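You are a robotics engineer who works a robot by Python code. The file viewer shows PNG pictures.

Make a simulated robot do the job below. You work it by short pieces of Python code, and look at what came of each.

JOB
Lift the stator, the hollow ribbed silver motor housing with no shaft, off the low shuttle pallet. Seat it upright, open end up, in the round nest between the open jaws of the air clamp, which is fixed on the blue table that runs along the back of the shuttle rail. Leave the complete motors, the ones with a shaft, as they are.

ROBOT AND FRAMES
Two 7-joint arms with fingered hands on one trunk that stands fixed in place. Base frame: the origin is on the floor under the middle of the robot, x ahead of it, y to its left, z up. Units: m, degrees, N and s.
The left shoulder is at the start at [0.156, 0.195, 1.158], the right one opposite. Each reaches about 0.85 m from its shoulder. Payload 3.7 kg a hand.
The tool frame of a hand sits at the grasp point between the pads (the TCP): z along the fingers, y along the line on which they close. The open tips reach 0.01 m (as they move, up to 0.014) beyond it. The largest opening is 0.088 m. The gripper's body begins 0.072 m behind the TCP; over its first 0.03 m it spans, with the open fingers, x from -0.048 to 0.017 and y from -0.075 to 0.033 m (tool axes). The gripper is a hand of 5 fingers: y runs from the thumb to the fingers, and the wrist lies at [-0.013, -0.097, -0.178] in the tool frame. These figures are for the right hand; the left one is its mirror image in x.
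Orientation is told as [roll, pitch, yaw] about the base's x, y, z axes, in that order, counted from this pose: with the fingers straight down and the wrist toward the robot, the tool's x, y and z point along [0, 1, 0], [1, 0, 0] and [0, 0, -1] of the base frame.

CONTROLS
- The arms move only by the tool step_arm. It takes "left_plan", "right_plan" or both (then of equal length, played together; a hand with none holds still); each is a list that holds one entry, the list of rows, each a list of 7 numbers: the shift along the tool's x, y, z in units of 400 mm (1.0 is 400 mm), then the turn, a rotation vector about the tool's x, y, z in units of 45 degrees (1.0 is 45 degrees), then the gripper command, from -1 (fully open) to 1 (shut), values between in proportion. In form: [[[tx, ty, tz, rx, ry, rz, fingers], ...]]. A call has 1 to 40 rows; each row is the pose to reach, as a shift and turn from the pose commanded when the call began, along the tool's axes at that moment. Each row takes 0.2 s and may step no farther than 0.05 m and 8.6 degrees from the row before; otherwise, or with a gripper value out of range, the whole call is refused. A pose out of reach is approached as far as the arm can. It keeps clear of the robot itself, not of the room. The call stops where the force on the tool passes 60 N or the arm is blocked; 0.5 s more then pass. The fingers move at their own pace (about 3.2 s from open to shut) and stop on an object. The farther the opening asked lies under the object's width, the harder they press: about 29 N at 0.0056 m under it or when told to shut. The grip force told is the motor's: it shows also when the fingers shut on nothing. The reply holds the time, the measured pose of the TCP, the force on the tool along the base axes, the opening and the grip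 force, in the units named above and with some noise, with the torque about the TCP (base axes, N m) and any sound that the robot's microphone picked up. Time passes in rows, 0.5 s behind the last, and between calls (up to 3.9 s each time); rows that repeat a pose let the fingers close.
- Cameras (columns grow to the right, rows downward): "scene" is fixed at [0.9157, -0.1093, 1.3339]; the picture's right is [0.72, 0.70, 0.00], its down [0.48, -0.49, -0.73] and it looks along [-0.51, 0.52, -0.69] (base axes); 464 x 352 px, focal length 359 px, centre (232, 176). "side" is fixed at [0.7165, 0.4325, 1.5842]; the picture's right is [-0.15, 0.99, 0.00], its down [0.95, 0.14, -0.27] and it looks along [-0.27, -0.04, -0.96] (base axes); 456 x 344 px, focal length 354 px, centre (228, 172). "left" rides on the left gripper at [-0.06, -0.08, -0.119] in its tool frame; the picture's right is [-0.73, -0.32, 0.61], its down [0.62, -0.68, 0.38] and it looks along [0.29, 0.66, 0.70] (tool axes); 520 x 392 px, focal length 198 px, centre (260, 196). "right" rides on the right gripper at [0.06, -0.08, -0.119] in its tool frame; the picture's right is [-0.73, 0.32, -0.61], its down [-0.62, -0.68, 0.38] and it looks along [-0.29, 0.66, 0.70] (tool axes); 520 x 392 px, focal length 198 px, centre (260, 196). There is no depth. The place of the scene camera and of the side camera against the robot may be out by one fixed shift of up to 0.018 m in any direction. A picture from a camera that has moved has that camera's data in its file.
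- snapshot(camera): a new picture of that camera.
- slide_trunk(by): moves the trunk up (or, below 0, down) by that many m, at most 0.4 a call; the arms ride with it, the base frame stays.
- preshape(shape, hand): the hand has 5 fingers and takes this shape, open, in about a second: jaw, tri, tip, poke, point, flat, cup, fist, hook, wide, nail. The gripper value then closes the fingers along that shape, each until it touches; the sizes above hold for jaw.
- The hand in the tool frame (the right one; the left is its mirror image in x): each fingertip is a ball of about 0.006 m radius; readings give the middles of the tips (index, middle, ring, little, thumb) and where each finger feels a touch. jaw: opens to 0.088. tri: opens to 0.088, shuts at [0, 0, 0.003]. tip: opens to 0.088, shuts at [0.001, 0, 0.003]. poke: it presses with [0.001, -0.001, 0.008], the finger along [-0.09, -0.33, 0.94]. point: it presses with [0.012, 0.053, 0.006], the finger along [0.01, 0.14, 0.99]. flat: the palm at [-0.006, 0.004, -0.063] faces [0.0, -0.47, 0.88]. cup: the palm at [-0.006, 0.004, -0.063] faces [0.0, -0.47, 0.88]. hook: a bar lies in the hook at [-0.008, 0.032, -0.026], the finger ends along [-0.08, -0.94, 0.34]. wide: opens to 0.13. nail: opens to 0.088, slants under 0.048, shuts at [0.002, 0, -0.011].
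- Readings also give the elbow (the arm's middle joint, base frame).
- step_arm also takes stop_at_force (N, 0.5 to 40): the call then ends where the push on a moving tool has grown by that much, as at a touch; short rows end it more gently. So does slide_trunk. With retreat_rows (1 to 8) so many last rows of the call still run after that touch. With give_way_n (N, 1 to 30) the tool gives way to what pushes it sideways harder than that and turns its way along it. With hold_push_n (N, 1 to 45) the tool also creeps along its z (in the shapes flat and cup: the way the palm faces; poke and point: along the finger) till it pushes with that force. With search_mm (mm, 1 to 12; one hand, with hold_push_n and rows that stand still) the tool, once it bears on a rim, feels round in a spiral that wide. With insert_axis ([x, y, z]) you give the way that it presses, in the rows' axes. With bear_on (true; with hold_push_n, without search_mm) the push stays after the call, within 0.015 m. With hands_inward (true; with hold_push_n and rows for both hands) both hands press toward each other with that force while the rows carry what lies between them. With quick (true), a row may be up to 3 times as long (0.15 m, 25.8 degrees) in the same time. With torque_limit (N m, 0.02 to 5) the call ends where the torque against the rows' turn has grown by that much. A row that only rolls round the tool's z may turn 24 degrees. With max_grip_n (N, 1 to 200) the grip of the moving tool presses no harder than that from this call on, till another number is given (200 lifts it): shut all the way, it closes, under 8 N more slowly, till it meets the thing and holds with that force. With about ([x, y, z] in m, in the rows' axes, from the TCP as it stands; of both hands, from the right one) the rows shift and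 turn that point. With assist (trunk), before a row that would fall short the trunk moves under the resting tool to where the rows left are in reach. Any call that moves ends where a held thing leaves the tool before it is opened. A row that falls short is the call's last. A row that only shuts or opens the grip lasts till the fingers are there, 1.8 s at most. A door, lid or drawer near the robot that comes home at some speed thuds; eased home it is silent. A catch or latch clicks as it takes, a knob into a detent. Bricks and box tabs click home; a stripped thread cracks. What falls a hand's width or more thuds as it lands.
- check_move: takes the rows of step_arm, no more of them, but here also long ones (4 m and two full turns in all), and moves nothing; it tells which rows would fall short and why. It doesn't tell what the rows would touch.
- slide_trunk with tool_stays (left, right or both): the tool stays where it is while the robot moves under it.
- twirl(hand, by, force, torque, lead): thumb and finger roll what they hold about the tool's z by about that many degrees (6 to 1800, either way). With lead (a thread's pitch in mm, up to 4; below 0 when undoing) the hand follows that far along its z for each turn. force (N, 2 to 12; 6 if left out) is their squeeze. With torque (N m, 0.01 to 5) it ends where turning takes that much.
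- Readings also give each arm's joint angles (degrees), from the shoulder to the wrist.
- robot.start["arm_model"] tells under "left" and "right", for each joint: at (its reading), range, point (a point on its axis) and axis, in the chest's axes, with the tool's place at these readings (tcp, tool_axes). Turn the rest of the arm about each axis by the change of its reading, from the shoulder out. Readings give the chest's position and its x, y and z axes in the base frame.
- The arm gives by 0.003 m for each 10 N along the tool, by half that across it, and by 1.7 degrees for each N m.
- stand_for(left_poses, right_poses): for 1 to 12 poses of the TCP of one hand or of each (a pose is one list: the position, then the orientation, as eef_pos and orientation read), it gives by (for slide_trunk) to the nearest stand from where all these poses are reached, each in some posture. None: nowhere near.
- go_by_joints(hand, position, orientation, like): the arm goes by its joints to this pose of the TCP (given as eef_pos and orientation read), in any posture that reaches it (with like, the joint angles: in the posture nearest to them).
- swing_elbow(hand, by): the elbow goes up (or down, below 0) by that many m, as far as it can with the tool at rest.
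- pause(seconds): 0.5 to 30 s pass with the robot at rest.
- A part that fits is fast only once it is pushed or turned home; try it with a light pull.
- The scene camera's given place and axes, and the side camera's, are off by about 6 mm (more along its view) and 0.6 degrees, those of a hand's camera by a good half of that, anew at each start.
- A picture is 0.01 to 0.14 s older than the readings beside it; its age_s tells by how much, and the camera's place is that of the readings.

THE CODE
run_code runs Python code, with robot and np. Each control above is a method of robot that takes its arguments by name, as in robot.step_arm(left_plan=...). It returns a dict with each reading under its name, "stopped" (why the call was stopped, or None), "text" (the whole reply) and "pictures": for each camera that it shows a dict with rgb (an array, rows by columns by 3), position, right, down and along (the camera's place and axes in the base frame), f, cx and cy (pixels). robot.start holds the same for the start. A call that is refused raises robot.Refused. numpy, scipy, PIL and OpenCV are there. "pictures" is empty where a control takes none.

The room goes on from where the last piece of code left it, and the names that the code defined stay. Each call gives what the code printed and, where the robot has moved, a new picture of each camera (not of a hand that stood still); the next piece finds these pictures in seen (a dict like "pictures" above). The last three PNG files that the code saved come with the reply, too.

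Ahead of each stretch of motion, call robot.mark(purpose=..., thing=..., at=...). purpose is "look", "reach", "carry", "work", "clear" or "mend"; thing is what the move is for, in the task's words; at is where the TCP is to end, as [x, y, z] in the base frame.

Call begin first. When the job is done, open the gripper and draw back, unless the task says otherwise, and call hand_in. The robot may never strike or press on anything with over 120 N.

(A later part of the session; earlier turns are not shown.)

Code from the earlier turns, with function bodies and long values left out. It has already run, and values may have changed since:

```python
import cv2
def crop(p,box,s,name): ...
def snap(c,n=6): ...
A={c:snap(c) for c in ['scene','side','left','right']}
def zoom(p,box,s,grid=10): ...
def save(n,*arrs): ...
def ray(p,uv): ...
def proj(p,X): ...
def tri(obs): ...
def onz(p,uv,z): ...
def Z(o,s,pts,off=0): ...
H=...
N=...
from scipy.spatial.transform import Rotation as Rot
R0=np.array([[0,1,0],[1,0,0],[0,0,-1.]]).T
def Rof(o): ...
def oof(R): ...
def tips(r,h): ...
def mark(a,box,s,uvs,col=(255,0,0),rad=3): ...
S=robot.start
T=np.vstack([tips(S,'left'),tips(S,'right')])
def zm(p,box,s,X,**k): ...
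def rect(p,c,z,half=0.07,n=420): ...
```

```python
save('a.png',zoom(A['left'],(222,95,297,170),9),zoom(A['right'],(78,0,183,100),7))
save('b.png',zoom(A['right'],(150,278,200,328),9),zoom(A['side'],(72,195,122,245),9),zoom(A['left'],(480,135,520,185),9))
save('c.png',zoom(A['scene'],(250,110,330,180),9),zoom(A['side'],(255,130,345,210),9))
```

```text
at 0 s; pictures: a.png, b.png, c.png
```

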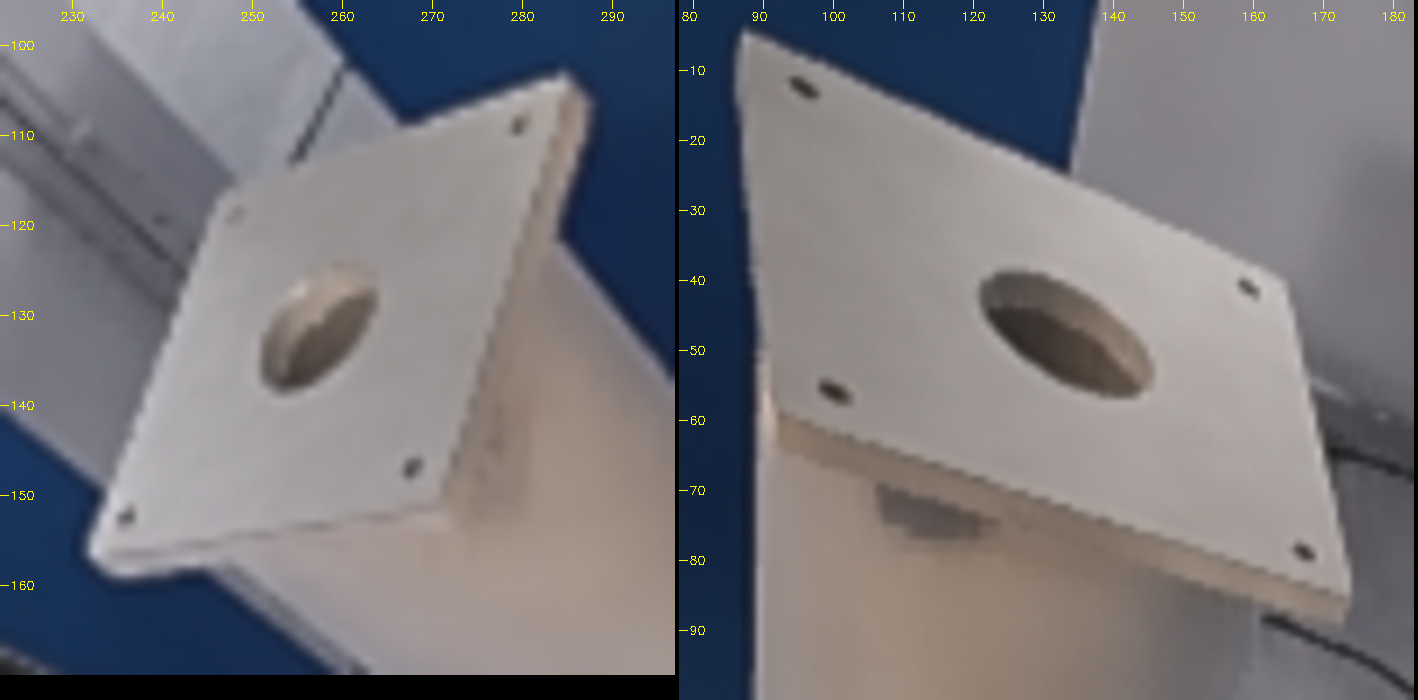

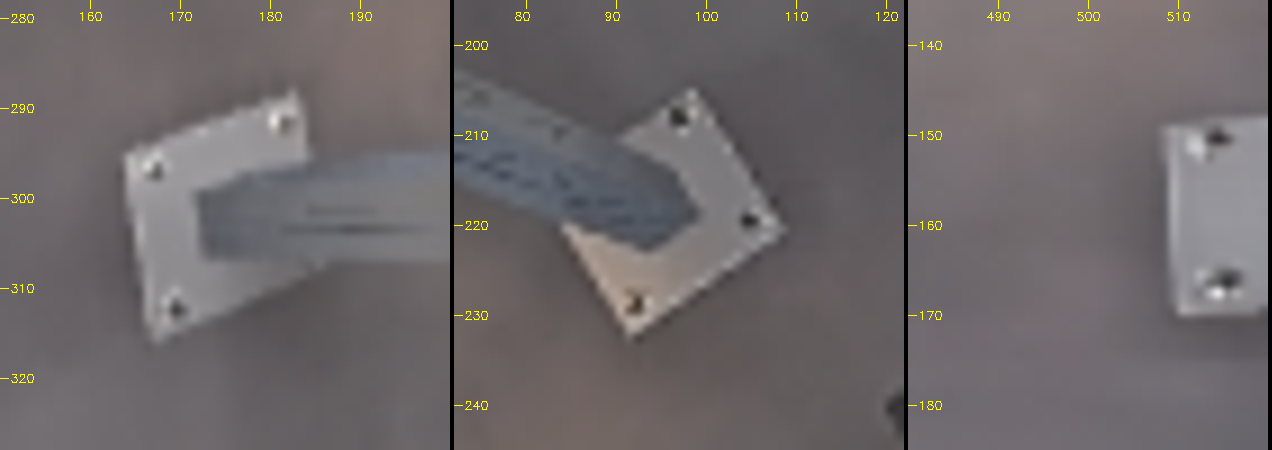

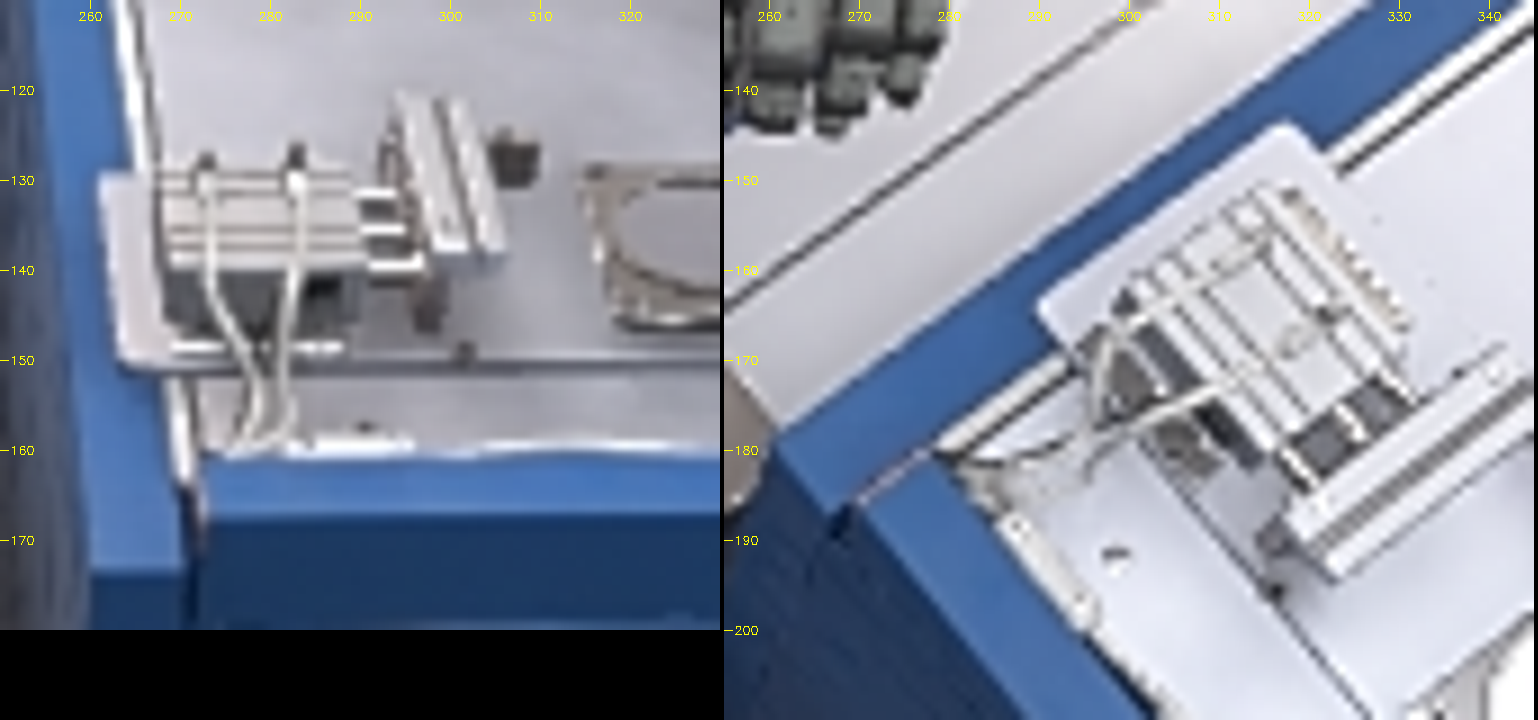

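```python
from scipy.optimize import least_squares
OBS=[] # (name, camkey, pic, uv, sigma)
def add(name,c,uv,sg=0.35,p=None): OBS.append((name,c,p if p is not None else A[c],np.array(uv,float),sg))
for c in H:
    for i in range(4): add('st%d'%i,c,H[c][i])
def addZ(names,c,o,s,pts,off=0,sg=0.35,p=None):
    for n,uv in zip(names,Z(o,s,pts,off)): add(n,c,uv,sg,p)
m=['m0','m1','m2','m3']
addZ(m,'scene',(200,190),9,[(230,103),(477,102),(489,294),(230,296)])
addZ(m,'side',(170,160),9,[(1071,108),(1207,288),(1018,428),(882,242)],679)
addZ(m,'left',(340,150),8,[(417,594),(84,559),(128,303),(449,305)])
addZ(['m2','m3'],'right',(0,145),8,[(832,89),(816,410)],764)
addZ(['p0','p1','p3'],'scene',(360,245),7,[(184,131),(672,126),(369,626)])
addZ(['p0'],'side',(165,270),6,[(1120,358)],732)
addZ(['p0','p1','p2','p3'],'left',(222,95),9,[(413,467),(126,516),(235,214),(519,124)])
addZ(['p0','p1','p2','p3'],'right',(78,0),7,[(835,392),(804,87),(1248,287),(1304,551)],679)
addZ(['f0','f1','f2'],'right',(150,278),9,[(174,307),(150,167),(283,121)],0,0.6)
addZ(['f0','f1','f2'],'side',(72,195),9,[(681,117),(752,220),(636,302)],454,0.6)
addZ(['f1','f2'],'left',(480,135),9,[(1222,284),(1208,141)],908,0.8)
addZ(['s0'],'scene',(205,265),9,[(67,371)],0,0.5); addZ(['s1'],'scene',(200,190),9,[(120,624)],0,0.6)
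addZ(['s0'],'side',(105,200),9,[(1163,141)],724,0.6); addZ(['s1'],'side',(170,160),9,[(843,267)],679,0.7)
addZ(['s0','s1'],'left',(340,150),8,[(688,80),(670,487)],0,0.6)
addZ(['s1'],'right',(0,145),8,[(1020,759)],764,0.6); addZ(['s0'],'right',(0,130),5,[(1055,494)],484,0.6)
addZ(['n0','n1','n2','n3'],'scene',(285,105),9,[(281,215),(447,213),(492,350),(311,352)],0,0.7)
addZ(['n0','n1','n2','n3'],'side',(310,165),8,[(1168,228),(1290,371),(1130,497),(1008,355)],814,0.5)
addZ(['n0'],'left',(170,240),7,[(428,519)],0,0.6)
addZ(['b0','b1','h0','h1','j0','j1'],'scene',(285,105),9,[(149,397),(668,394),(50,472),(688,466),(133,267),(717,266)],0,0.45)
addZ(['b0','b1','h1','j1'],'side',(310,165),8,[(864,245),(1208,661),(1146,716),(1313,651)],814,0.45)
addZ(['h0','j0'],'side',(255,130),9,[(1116,555),(1303,504)],724,0.5)
addZ(['j2'],'side',(310,165),8,[(1027,52)],814,0.8)
addZ(['c0','t0'],'scene',(250,110),9,[(100,175),(91,573)],0,0.6)
addZ(['c0','t0'],'side',(255,130),9,[(1286,120),(773,440)],724,0.6)
addZ(['c0'],'left',(170,240),7,[(883,890)],0,0.8)
def corr(p,c,par):
    q=dict(p); d=par[c]
    B=np.array([p['right'],p['down'],p['along']]).T
    U,_,Vt=np.linalg.svd(B);B=U@Vt
    q['position']=np.array(p['position'])+B@d[:3]+(par['shift'] if c in('scene','side') else 0)
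    B2=B@Rot.from_rotvec(d[3:]).as_matrix()
    q['right'],q['down'],q['along']=B2.T
    return q
CK=['scene','side','left','right']
def BA(extra=None):
    names=[n for n in dict.fromkeys(o[0] for o in OBS) if sum(o[0]==n for o in OBS)>1]
    X0=[tri([(o[2],o[3]) for o in OBS if o[0]==n])[0] for n in names]
    def unp(x):
        par={c:x[6*i:6*i+6] for i,c in enumerate(CK)};par['shift']=x[24:27]
        return par,dict(zip(names,x[27:].reshape(-1,3)))
    def res(x):
        par,X=unp(x);r=[];cache={}
        for n,c,p,uv,sg in OBS:
            if n in X:
                if id(p) not in cache: cache[id(p)]=corr(p,c,par)
                r+=list((proj(cache[id(p)],X[n])-uv)/sg)
        for c in CK:
            k=1 if c in('scene','side') else .55
            r+=list(par[c]/(k*np.array([.0035,.0035,.006,.0065,.0065,.0065])))
        r+=list(par['shift']/0.008)
        for grp in (['st0','st1','st2','st3'],m,['p0','p1','p2','p3'],['n0','n1','n2','n3'],['b0','b1'],['h0','h1'],['j0','j1'],['s0','s1']):
            z=np.array([X[g][2] for g in grp]); r+=list((z-z.mean())/0.0004)
        r+=[(X[g][2]-0.01)/0.005 for g in('f0','f1','f2')]
        if extra: r+=list(extra(par,X))
        return np.array(r)
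    s=least_squares(res,np.r_[np.zeros(27),np.ravel(X0)],loss='soft_l1',f_scale=2)
    cov=np.linalg.inv(s.jac.T@s.jac);sd=np.sqrt(np.diag(cov))
    par,X=unp(s.x);_,SD=unp(sd)
    return par,X,SD,s
par,X,SD,s=BA()
print(par,s.cost,len(s.fun))
for n in X: print(n,X[n],SD[n],[ (o[1][:2],np.round(proj(corr(o[2],o[1],par),X[n])-o[3],1).tolist()) for o in OBS if o[0]==n])
C={c:corr(A[c],c,par) for c in CK}
save('d.png',zm(C['scene'],(205,5,285,100),7,T),zm(C['scene'],(60,120,145,215),7,T),zm(C['side'],(0,80,75,165),7,T))
save('e.png',zm(C['left'],(0,0,520,392),2,T[:5]))
save('f.png',zm(C['right'],(0,0,520,392),2,T[5:]))
```

```text
{'scene': array([ 0.0007,  0.0005,  0.0079, -0.0039, -0.002 , -0.0033]), 'side': array([-0.0011, -0.001 , -0.0028,  0.0029, -0.    ,  0.0008]), 'left': array([-0.0016, -0.0002, -0.0014,  0.0034, -0.0014,  0.0026]), 'right': array([ 0.0001,  0.001 ,  0.0029,  0.0014,  0.0021, -0.0035]), 'shift': array([-0.0046,  0.0014, -0.0042])} 19.446354627006105 222
st0 [0.6172 0.1747 0.5984] [0.0027 0.0019 0.0031] [('sc', [0.1, 0.3]), ('si', [-0.1, -0.1]), ('ri', [-0.2, -0.2]), ('le', [0.2, 0.1])]
st1 [0.6501 0.227  0.5984] [0.0028 0.0019 0.0031] [('sc', [0.1, 0.0]), ('si', [-0.1, -0.3]), ('ri', [0.2, 0.2]), ('le', [-0.3, 0.2])]
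st2 [0.7021 0.1943 0.5983] [0.003  0.002  0.0031] [('sc', [0.1, -0.0]), ('si', [0.1, -0.2]), ('ri', [0.1, -0.3]), ('le', [0.2, -0.1])]
st3 [0.6701 0.1419 0.5983] [0.0029 0.002  0.0031] [('sc', [-0.2, -0.1]), ('si', [-0.1, 0.3]), ('ri', [-0.1, 0.1]), ('le', [-0.1, -0.1])]
m0 [0.4418 0.3501 0.6111] [0.0023 0.0019 0.0031] [('sc', [0.1, -0.0]), ('si', [-0.1, 0.1]), ('le', [0.1, 0.1])]
m1 [0.4934 0.402  0.611 ] [0.0024 0.002  0.0031] [('sc', [-0.1, -0.1]), ('si', [0.1, 0.2]), ('le', [0.1, -0.1])]
m2 [0.5451 0.3503 0.611 ] [0.0025 0.0019 0.0031] [('sc', [0.1, -0.1]), ('si', [-0.0, -0.1]), ('le', [-0.0, 0.0]), ('ri', [0.1, 0.1])]
m3 [0.4936 0.2985 0.6111] [0.0024 0.0018 0.0031] [('sc', [0.1, -0.1]), ('si', [-0.0, 0.0]), ('le', [-0.0, 0.0]), ('ri', [0.0, 0.1])]
p0 [0.8431 0.4565 0.6292] [0.0037 0.0024 0.0032] [('sc', [-0.1, 0.2]), ('si', [-0.0, -0.0]), ('le', [-0.2, 0.1]), ('ri', [-0.0, 0.1])]
p1 [0.9538 0.5675 0.6292] [0.0043 0.003  0.0032] [('sc', [-0.1, 0.1]), ('le', [-0.1, 0.0]), ('ri', [-0.0, -0.0])]
p3 [0.9539 0.3467 0.6291] [0.0042 0.0023 0.0032] [('sc', [0.1, -0.1]), ('le', [0.1, -0.2]), ('ri', [0.0, 0.0])]
p2 [1.064  0.4574 0.6291] [0.0053 0.0028 0.0032] [('le', [0.1, -0.0]), ('ri', [-0.0, -0.1])]
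f0 [ 0.5176 -0.1906  0.0097] [0.0037 0.004  0.0048] [('ri', [0.2, -0.0]), ('si', [0.1, -0.1])]
f1 [ 0.5629 -0.1429  0.01  ] [0.0035 0.0037 0.0046] [('ri', [0.1, 0.2]), ('si', [0.1, -0.0]), ('le', [-0.1, -0.1])]
f2 [ 0.6107 -0.1898  0.0096] [0.0036 0.0039 0.0046] [('ri', [0.0, -0.1]), ('si', [0.1, -0.0]), ('le', [0.1, -0.0])]
s0 [0.5728 0.1704 0.4617] [0.0028 0.0022 0.0039] [('sc', [0.1, -0.1]), ('si', [-0.7, 0.4]), ('le', [0.0, -0.1]), ('ri', [-0.4, 0.1])]
s1 [0.4734 0.2663 0.4617] [0.0026 0.0021 0.0039] [('sc', [-0.3, -0.2]), ('si', [0.1, 0.7]), ('le', [0.0, 0.3]), ('ri', [0.1, -0.0])]
n0 [0.4547 0.7387 0.6513] [0.0027 0.0038 0.0038] [('sc', [-0.3, 0.6]), ('si', [0.4, -0.4]), ('le', [-0.1, -0.4])]
n1 [0.4978 0.7806 0.6513] [0.003  0.004  0.0038] [('sc', [0.3, 0.9]), ('si', [0.1, -0.3])]
n2 [0.5479 0.7299 0.6513] [0.003  0.0037 0.0038] [('sc', [0.4, -0.2]), ('si', [-0.1, -0.1])]
n3 [0.5064 0.687  0.6513] [0.0029 0.0035 0.0038] [('sc', [0.7, -0.1]), ('si', [-0.1, -0.3])]
b0 [0.4742 0.6393 0.6411] [0.0028 0.0033 0.004 ] [('sc', [0.0, 0.0]), ('si', [-0.0, -0.0])]
b1 [0.5963 0.7615 0.6411] [0.0031 0.0039 0.004 ] [('sc', [-0.1, -0.0]), ('si', [0.0, 0.1])]
h0 [0.4687 0.593  0.6327] [0.0028 0.0031 0.0041] [('sc', [-0.3, 0.2]), ('si', [0.3, 0.2])]
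h1 [0.616  0.7449 0.6326] [0.0031 0.0038 0.0041] [('sc', [-0.0, -0.3]), ('si', [-0.1, 0.1])]
j0 [0.4598 0.6367 0.6872] [0.0029 0.0034 0.004 ] [('sc', [-0.6, 0.5]), ('si', [0.6, 0.3])]
j1 [0.5939 0.7768 0.687 ] [0.0031 0.004  0.004 ] [('sc', [0.2, -0.7]), ('si', [-0.3, 0.0])]
c0 [0.3209 0.631  0.6383] [0.0025 0.0034 0.0044] [('sc', [-0.1, 0.3]), ('si', [-0.0, -0.2]), ('le', [-0.3, -0.0])]
t0 [0.4459 0.4845 0.6257] [0.003  0.0029 0.0047] [('sc', [-0.0, -0.0]), ('si', [0.0, 0.0])]
at 0 s; pictures: d.png, e.png, f.png
```

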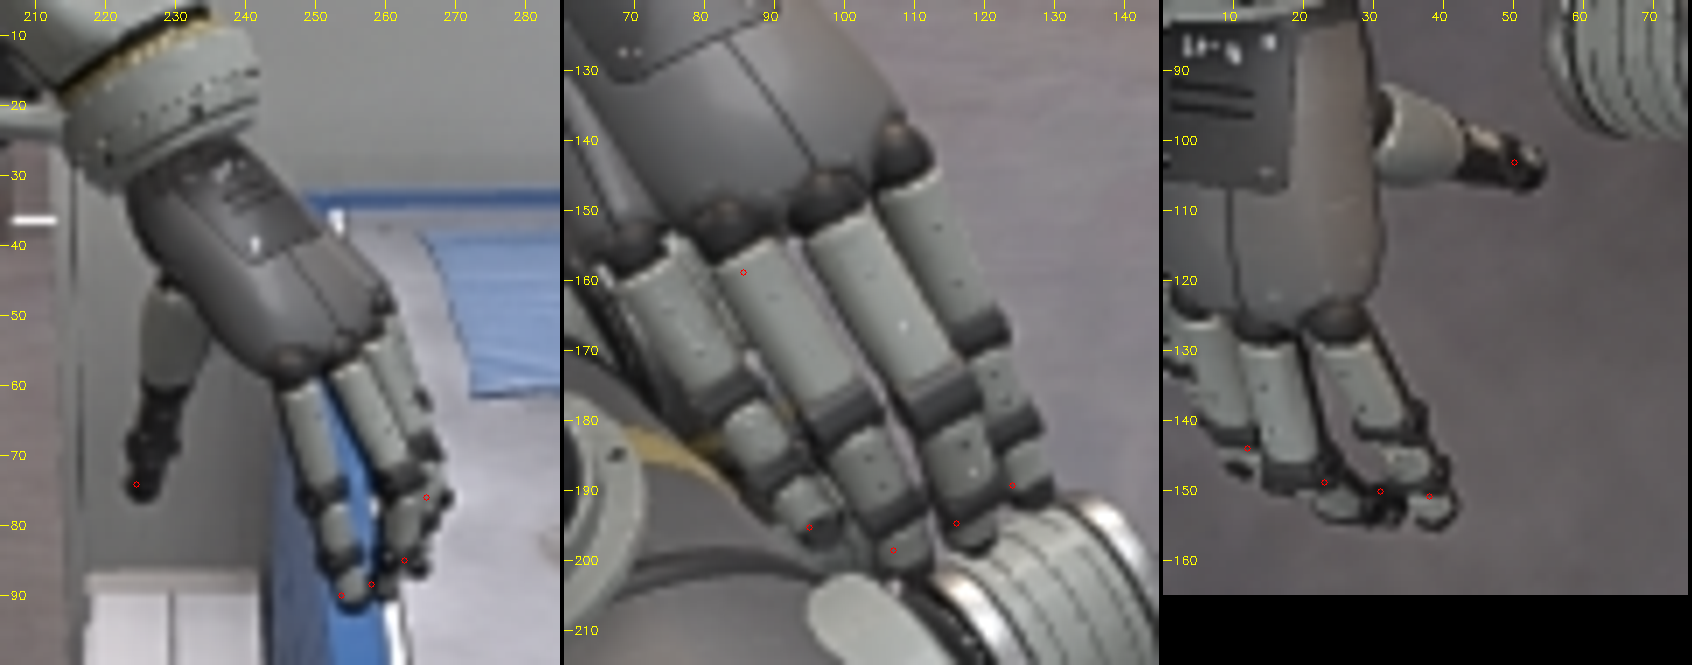

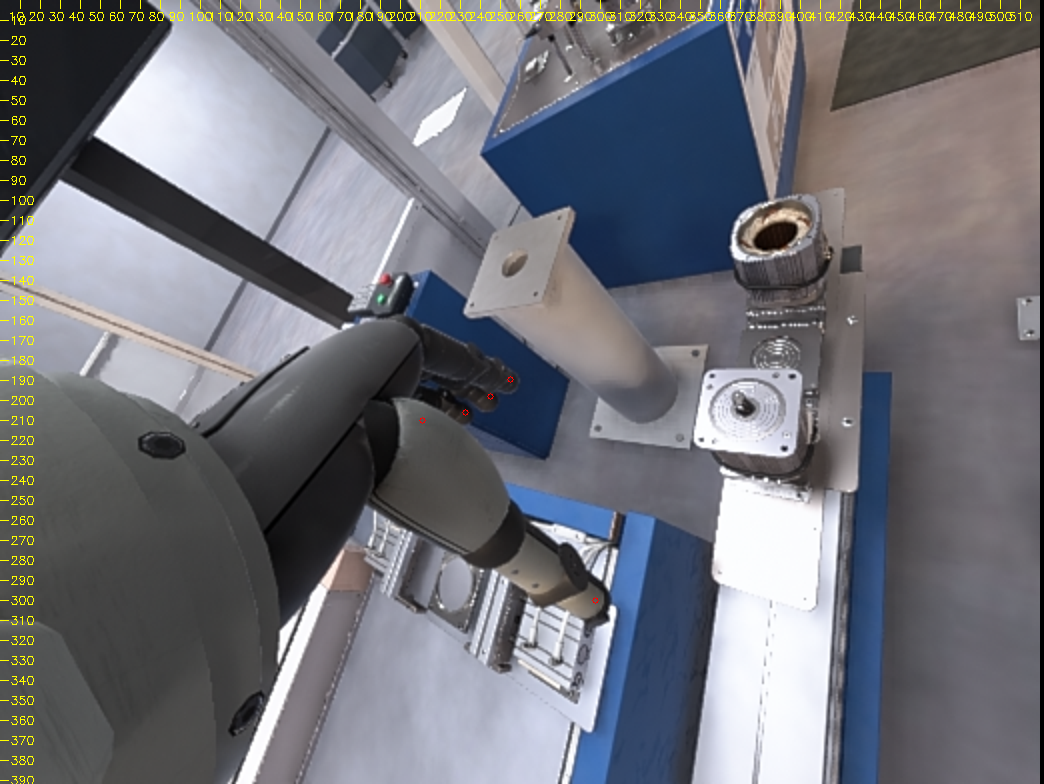

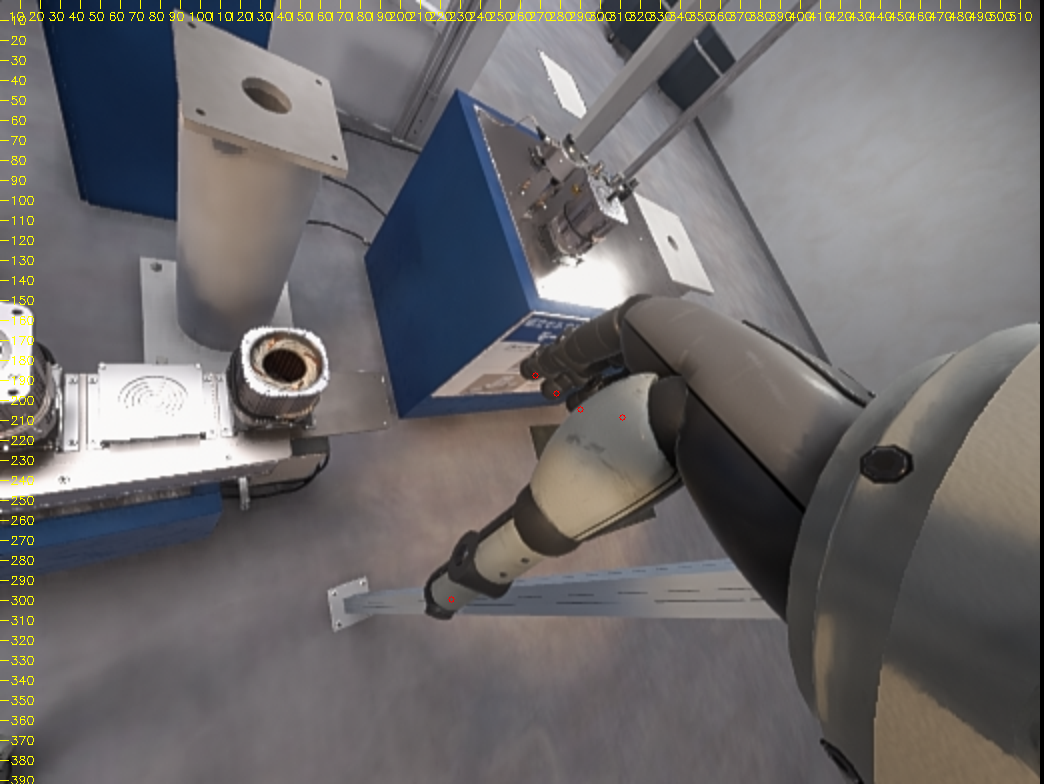

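```python
ST=np.mean([X['st%d'%i] for i in range(4)],0); print(ST)
u=np.array([1,1,0])/2**.5; v=np.array([-1,1,0])/2**.5; ez=np.array([0,0,1.])
def plane(p,c,a,b,ha,hb,k=4000,grid=0.01):
    # picture right = a, picture up = b
    na,nb=int(2*ha*k),int(2*hb*k)
    ga=(np.arange(na)+.5)/k-ha; gb=hb-(np.arange(nb)+.5)/k
    Xg=np.array(c)+ga[None,:,None]*a+gb[:,None,None]*b
    uv=proj(p,Xg).astype(np.float32)-.5
    im=cv2.remap(p['rgb'],uv[...,0],uv[...,1],cv2.INTER_CUBIC)
    if grid:
        for i in range(-int(ha/grid),int(ha/grid)+1):
            for j in range(-int(hb/grid),int(hb/grid)+1):
                cv2.circle(im,(int((i*grid+ha)*k),int((hb-j*grid)*k)),2 if i==0 or j==0 else 1,(255,0,0) if i==0 or j==0 else (0,255,0),-1)
    return im
save('a.png',*[plane(C[c],ST,u,v,.06,.06,3500) for c in CK])
# side faces
save('b.png',plane(C['scene'],ST-v*.044-ez*.06,u,ez,.06,.09),plane(C['left'],ST+v*.044-ez*.06,-u,ez,.06,.09),plane(C['right'],ST-u*.044-ez*.06,-v,ez,.06,.09))
NE=np.mean([X['n%d'%i] for i in range(4)],0); print(NE)
save('c.png',*[plane(C[c],NE-ez*.002,u,v,.06,.06,4000) for c in CK[:3]])
print(robot.stand_for(left_poses=[[.66,.185,.575,0,0,45],[.66,.185,.8,0,0,45],[.502,.734,.8,0,0,45],[.502,.734,.72,0,0,45]]))
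```

```text
[0.6599 0.1845 0.5983]
[0.5017 0.7341 0.6513]
{'stopped': None, 'text': 'by: -0.1', 'by': -0.1, 'pictures': {}}
at 0 s; pictures: scene, side, a.png, b.png, c.png
```

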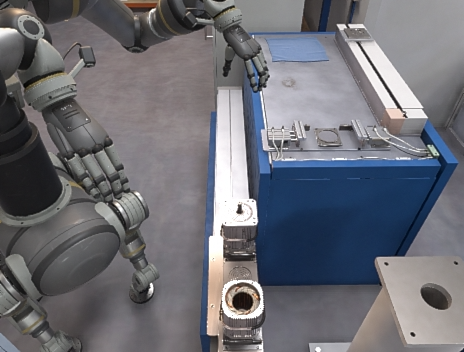

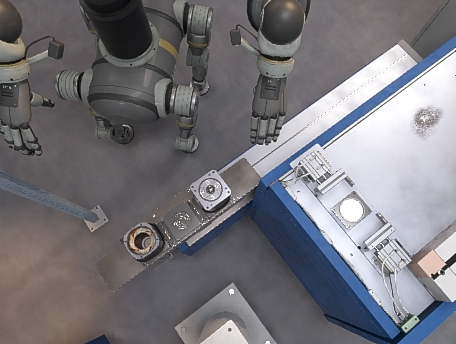

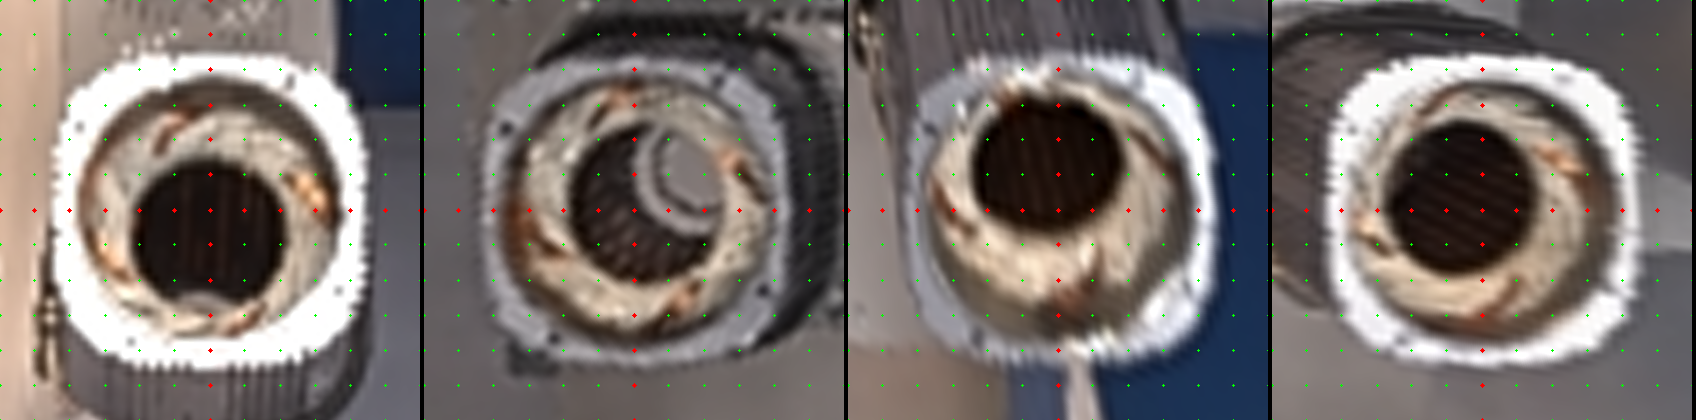

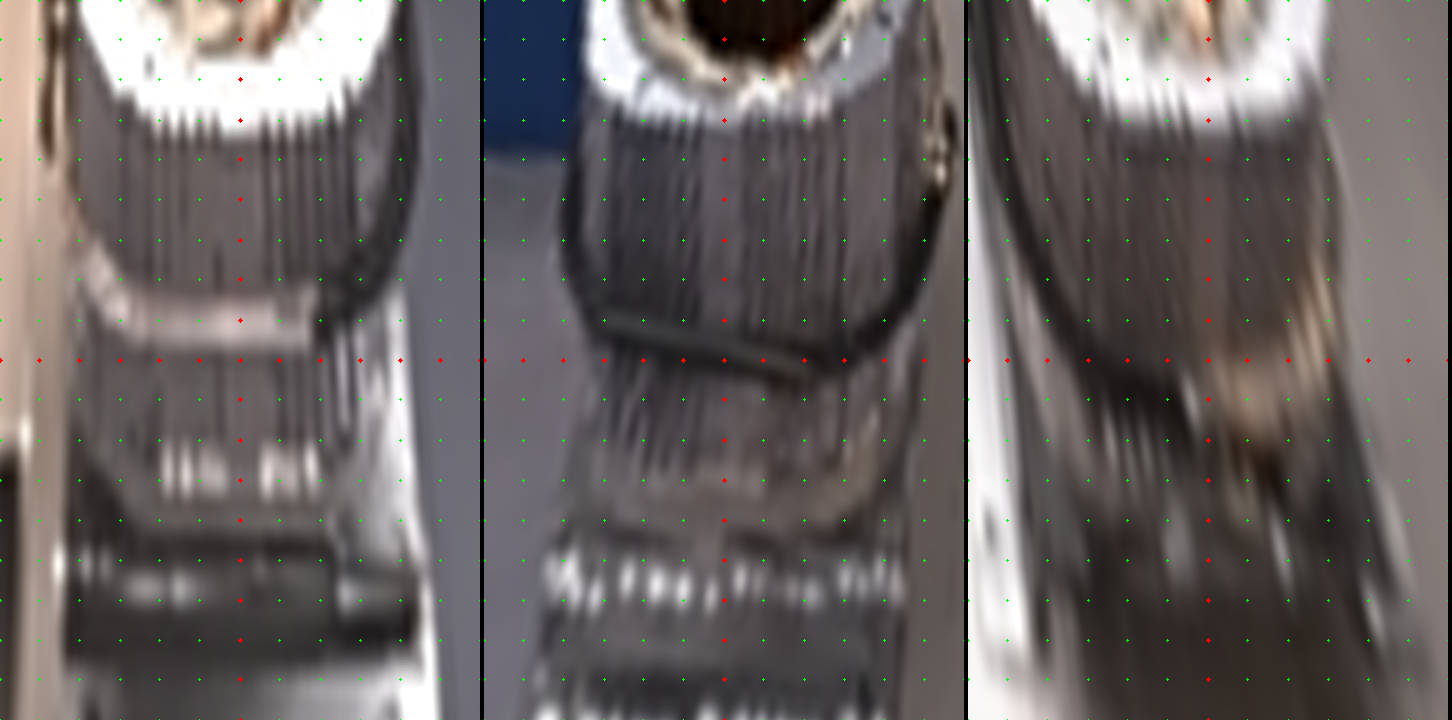

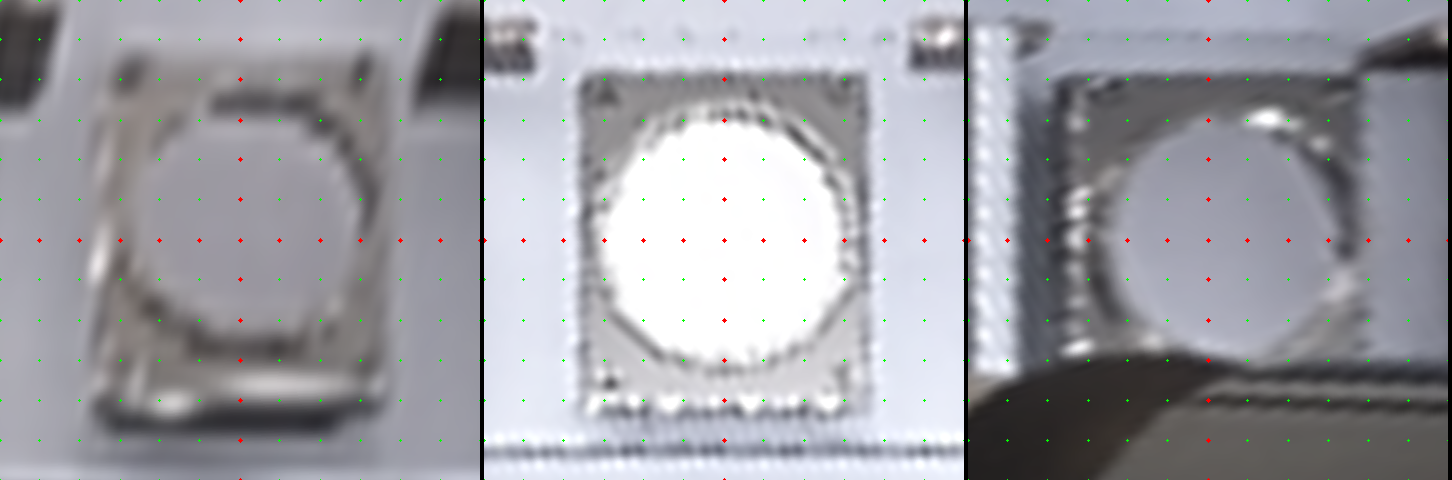

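```python
from scipy.spatial.transform import Slerp
cmd={h:(np.array(S[h+'_eef_pos']),Rof([0,0,0])) for h in('left','right')}
def row(h,p,R,g):
    p0,Rc=cmd[h]
    return [float(x) for x in np.r_[Rc.T@(np.array(p)-p0)/0.4,Rot.from_matrix(Rc.T@R).as_rotvec(degrees=True)/45,g]]
for yaw in(45,-45):
  for y2 in (45,-45):
    rows=[row('left',p,Rof([0,0,y]),-1) for p,y in[([.66,.185,.70],yaw),([.66,.185,.572],yaw),([.66,.185,.7],yaw),([.58,.45,.85],(yaw+y2)/2),([.502,.734,.82],y2),([.502,.734,.72],y2)]]
    print(yaw,y2,robot.check_move(left_plan=[rows])['text'])
for q in [[.66,.185,.575,0,0,45],[.66,.185,.575,0,0,-45],[.66,.185,.8,0,0,45],[.502,.734,.8,0,0,45],[.502,.734,.72,0,0,45]]:
    print(q,robot.stand_for(left_poses=[q])['text'])
```

```text
45 45 every row is in reach
left fingertips at the last pose, as now bent (base frame): [[0.541, 0.766, 0.717], [0.532, 0.777, 0.716], [0.522, 0.787, 0.719], [0.511, 0.794, 0.735], [0.467, 0.7, 0.718]]
45 -45 left hand would fall short: row 5, 6 (row 5: the arm is stretched; short by 0.059 m and 9.0 degrees; no clear posture reaches the last pose from here; with assist the robot looks for a place from which the rows are in reach)
left fingertips at the last pose, as now bent (base frame): [[0.534, 0.697, 0.717], [0.544, 0.706, 0.716], [0.554, 0.716, 0.719], [0.562, 0.727, 0.735], [0.467, 0.77, 0.718]]
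-45 45 every row is in reach
left fingertips at the last pose, as now bent (base frame): [[0.541, 0.766, 0.717], [0.532, 0.777, 0.716], [0.522, 0.787, 0.719], [0.511, 0.794, 0.735], [0.467, 0.7, 0.718]]
-45 -45 left hand would fall short: row 5, 6 (row 5: the arm is stretched; short by 0.078 m and 0.0 degrees; no clear posture reaches the last pose from here; with assist the robot looks for a place from which the rows are in reach)
left fingertips at the last pose, as now bent (base frame): [[0.534, 0.697, 0.717], [0.544, 0.706, 0.716], [0.554, 0.716, 0.719], [0.562, 0.727, 0.735], [0.467, 0.77, 0.718]]
[0.66, 0.185, 0.575, 0, 0, 45] by: -0.1
[0.66, 0.185, 0.575, 0, 0, -45] by: -0.1
[0.66, 0.185, 0.8, 0, 0, 45] by: 0.0
[0.502, 0.734, 0.8, 0, 0, 45] by: -0.1
[0.502, 0.734, 0.72, 0, 0, 45] by: -0.1
at 0 s; pictures: scene, side
```

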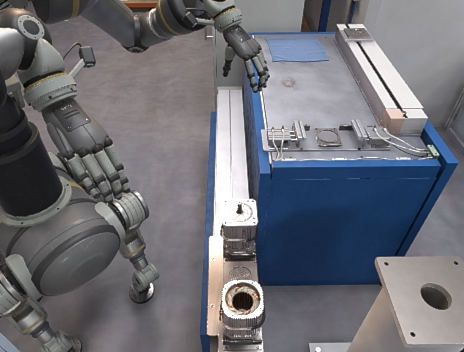

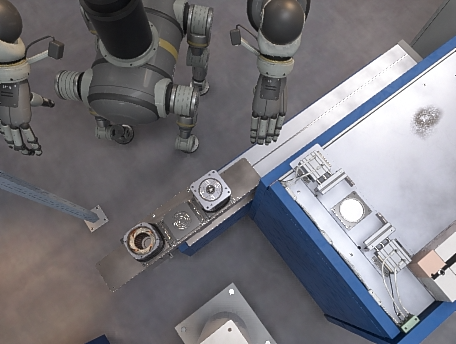

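```python
from scipy.special import comb
def bez(ctrl,n=400):
    ctrl=np.array(ctrl);k=len(ctrl)-1;t=np.linspace(0,1,n)[:,None]
    return sum(comb(k,i)*t**i*(1-t)**(k-i)*ctrl[i] for i in range(k+1))
def ease(n,a=.3):
    t=(np.arange(n)+.5)/n; w=np.minimum(1,np.minimum(t,1-t)/a); return np.cumsum(w)/w.sum()
def plan(h,ctrl,R,g,n):
    p0,Rc=cmd[h];pts=bez([p0]+[np.array(c,float) for c in ctrl])
    L=np.r_[0,np.cumsum(np.linalg.norm(np.diff(pts,axis=0),axis=1)+1e-12)];s=ease(n)
    Ps=np.stack([np.interp(s*L[-1],L,pts[:,i]) for i in range(3)],1)
    Rs=Slerp([0,1],Rot.from_matrix([Rc,R]))(np.clip(s,0,1)).as_matrix()
    return [row(h,p,r,g) for p,r in zip(Ps,Rs)],Ps
def go(ctrl,R,g,n,h='left',**k):
    global last
    rows,Ps=plan(h,ctrl,R,g,n)
    last=robot.step_arm(**{h+'_plan':[rows]},**k)
    cmd[h]=(Ps[-1],R) if not last['stopped'] else (np.array(last[h+'_eef_pos']),Rof(last[h+'_orientation']))
    print(last['text']);return last
RG=Rof([0,0,45])
G=ST+u*.0005-v*.005; G[2]=0.574
pre=G+ez*.066
rows,Ps=plan('left',[[.60,.26,.76],pre+ez*.05,pre],RG,-1,18)
print(Ps);print(robot.check_move(left_plan=[rows])['text'])
robot.mark(purpose='reach',thing='stator',at=[float(x) for x in G])
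r=robot.preshape(shape='wide',hand='left');print(r['left_fingertips'],r['left_opening'])
r=go([[.60,.26,.76],pre+ez*.05,pre],RG,-1,18)
```

```text
[[0.3972 0.4446 0.9092]
 [0.4039 0.4385 0.9043]
 [0.4152 0.4282 0.8959]
 [0.4308 0.4138 0.8842]
 [0.4509 0.3952 0.869 ]
 [0.4748 0.3728 0.8507]
 [0.4984 0.3504 0.8321]
 [0.5219 0.328  0.8132]
 [0.5449 0.3055 0.794 ]
 [0.5676 0.2831 0.7743]
 [0.5898 0.2608 0.7538]
 [0.6113 0.2388 0.7324]
 [0.6316 0.2173 0.7093]
 [0.6471 0.2004 0.688 ]
 [0.6572 0.189  0.6691]
 [0.6622 0.1831 0.6536]
 [0.6637 0.1814 0.6435]
 [0.6638 0.1813 0.64  ]]
every row is in reach
left fingertips at the last pose, as now bent (base frame): [[0.703, 0.213, 0.637], [0.694, 0.224, 0.636], [0.684, 0.234, 0.639], [0.673, 0.242, 0.655], [0.629, 0.147, 0.638]]
[[-0.0055, 0.0691, -0.0096], [0.0091, 0.0689, -0.01], [0.0232, 0.07, -0.0126], [0.038, 0.0618, -0.0275], [-0.0001, -0.07, -0.0119]] 0.1262
clock: 5.0
left_eef_pos: [0.6655, 0.1829, 0.6412]
left_orientation: [0.1, 0.1, 44.9]
left_wrist_force: [-0.7, 0.2, -0.4]
left_moment: [-0.01, -0.01, -0.01]
left_opening: 0.129
left_gripper_force: 0.1
left_shape: wide
left_fingertips: [[-0.0051, 0.0701, -0.0116], [0.0086, 0.0711, -0.0113], [0.0232, 0.0707, -0.014], [0.0388, 0.065, -0.0324], [0.0002, -0.0706, -0.013]]
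left_joint angles: [43.5, 10.7, -30.8, 71.6, -15.4, -75.4, 75.4]
left_elbow: [0.3036, 0.241, 0.8633]
right_eef_pos: [0.4961, 0.0413, 0.9563]
right_orientation: [0.0, -0.1, 0.0]
right_wrist_force: [-0.5, 0.2, -0.2]
right_moment: [0.03, 0.03, -0.03]
right_opening: 0.0874
right_gripper_force: 0.0
right_shape: jaw
right_fingertips: [[0.005, 0.049, 0.0021], [-0.0088, 0.0496, 0.0025], [-0.0227, 0.0499, -0.0004], [-0.0357, 0.048, -0.0154], [-0.0002, -0.0496, 0.0007]]
right_joint angles: [109.7, 17.9, -93.7, 128.8, -128.3, 100.4, -71.5]
right_elbow: [0.4831, -0.2703, 1.1507]
left joints allow a turn about the tool's z of: [140.0, -60.0]
trunk travel left (down, up): [-0.18, 0.235]
chest position: [0.1367, 0.0003, 1.166]
chest axes: [[0.934, 0.0, -0.3573], [0.0, 1.0, 0.0], [0.3573, 0.0, 0.934]]
at 5 s; pictures: scene, left, side
```

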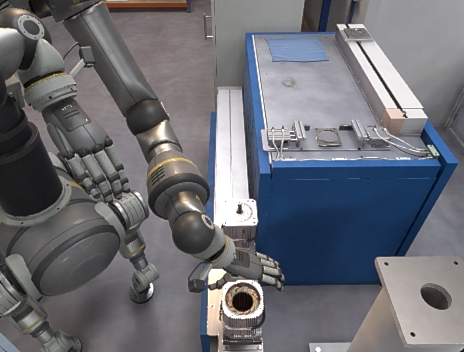

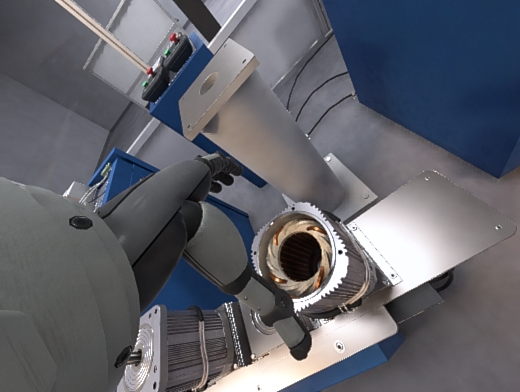

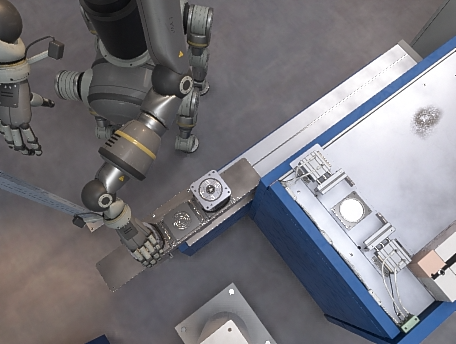

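```python
B={c:snap(c,4) for c in ['left','right','scene']}
r=robot.snapshot(camera='left');print({k:r[k] for k in r if k.startswith('left') or k=='clock'}); print(B['left']['position'])
XA=np.array(list(X.values()))
pl=corr(B['left'],'left',par)
save('a.png',zm(pl,(235,185,415,365),6,XA))
save('b.png',zm(pl,(100,280,290,392),7,XA))
save('c.png',zm(pl,(170,30,270,150),7,XA),zoom(B['right'],(0,0,260,280),3,0))
```

```text
{}
[0.6507 0.0834 0.7604]
at 5 s; pictures: a.png, b.png, c.png
```

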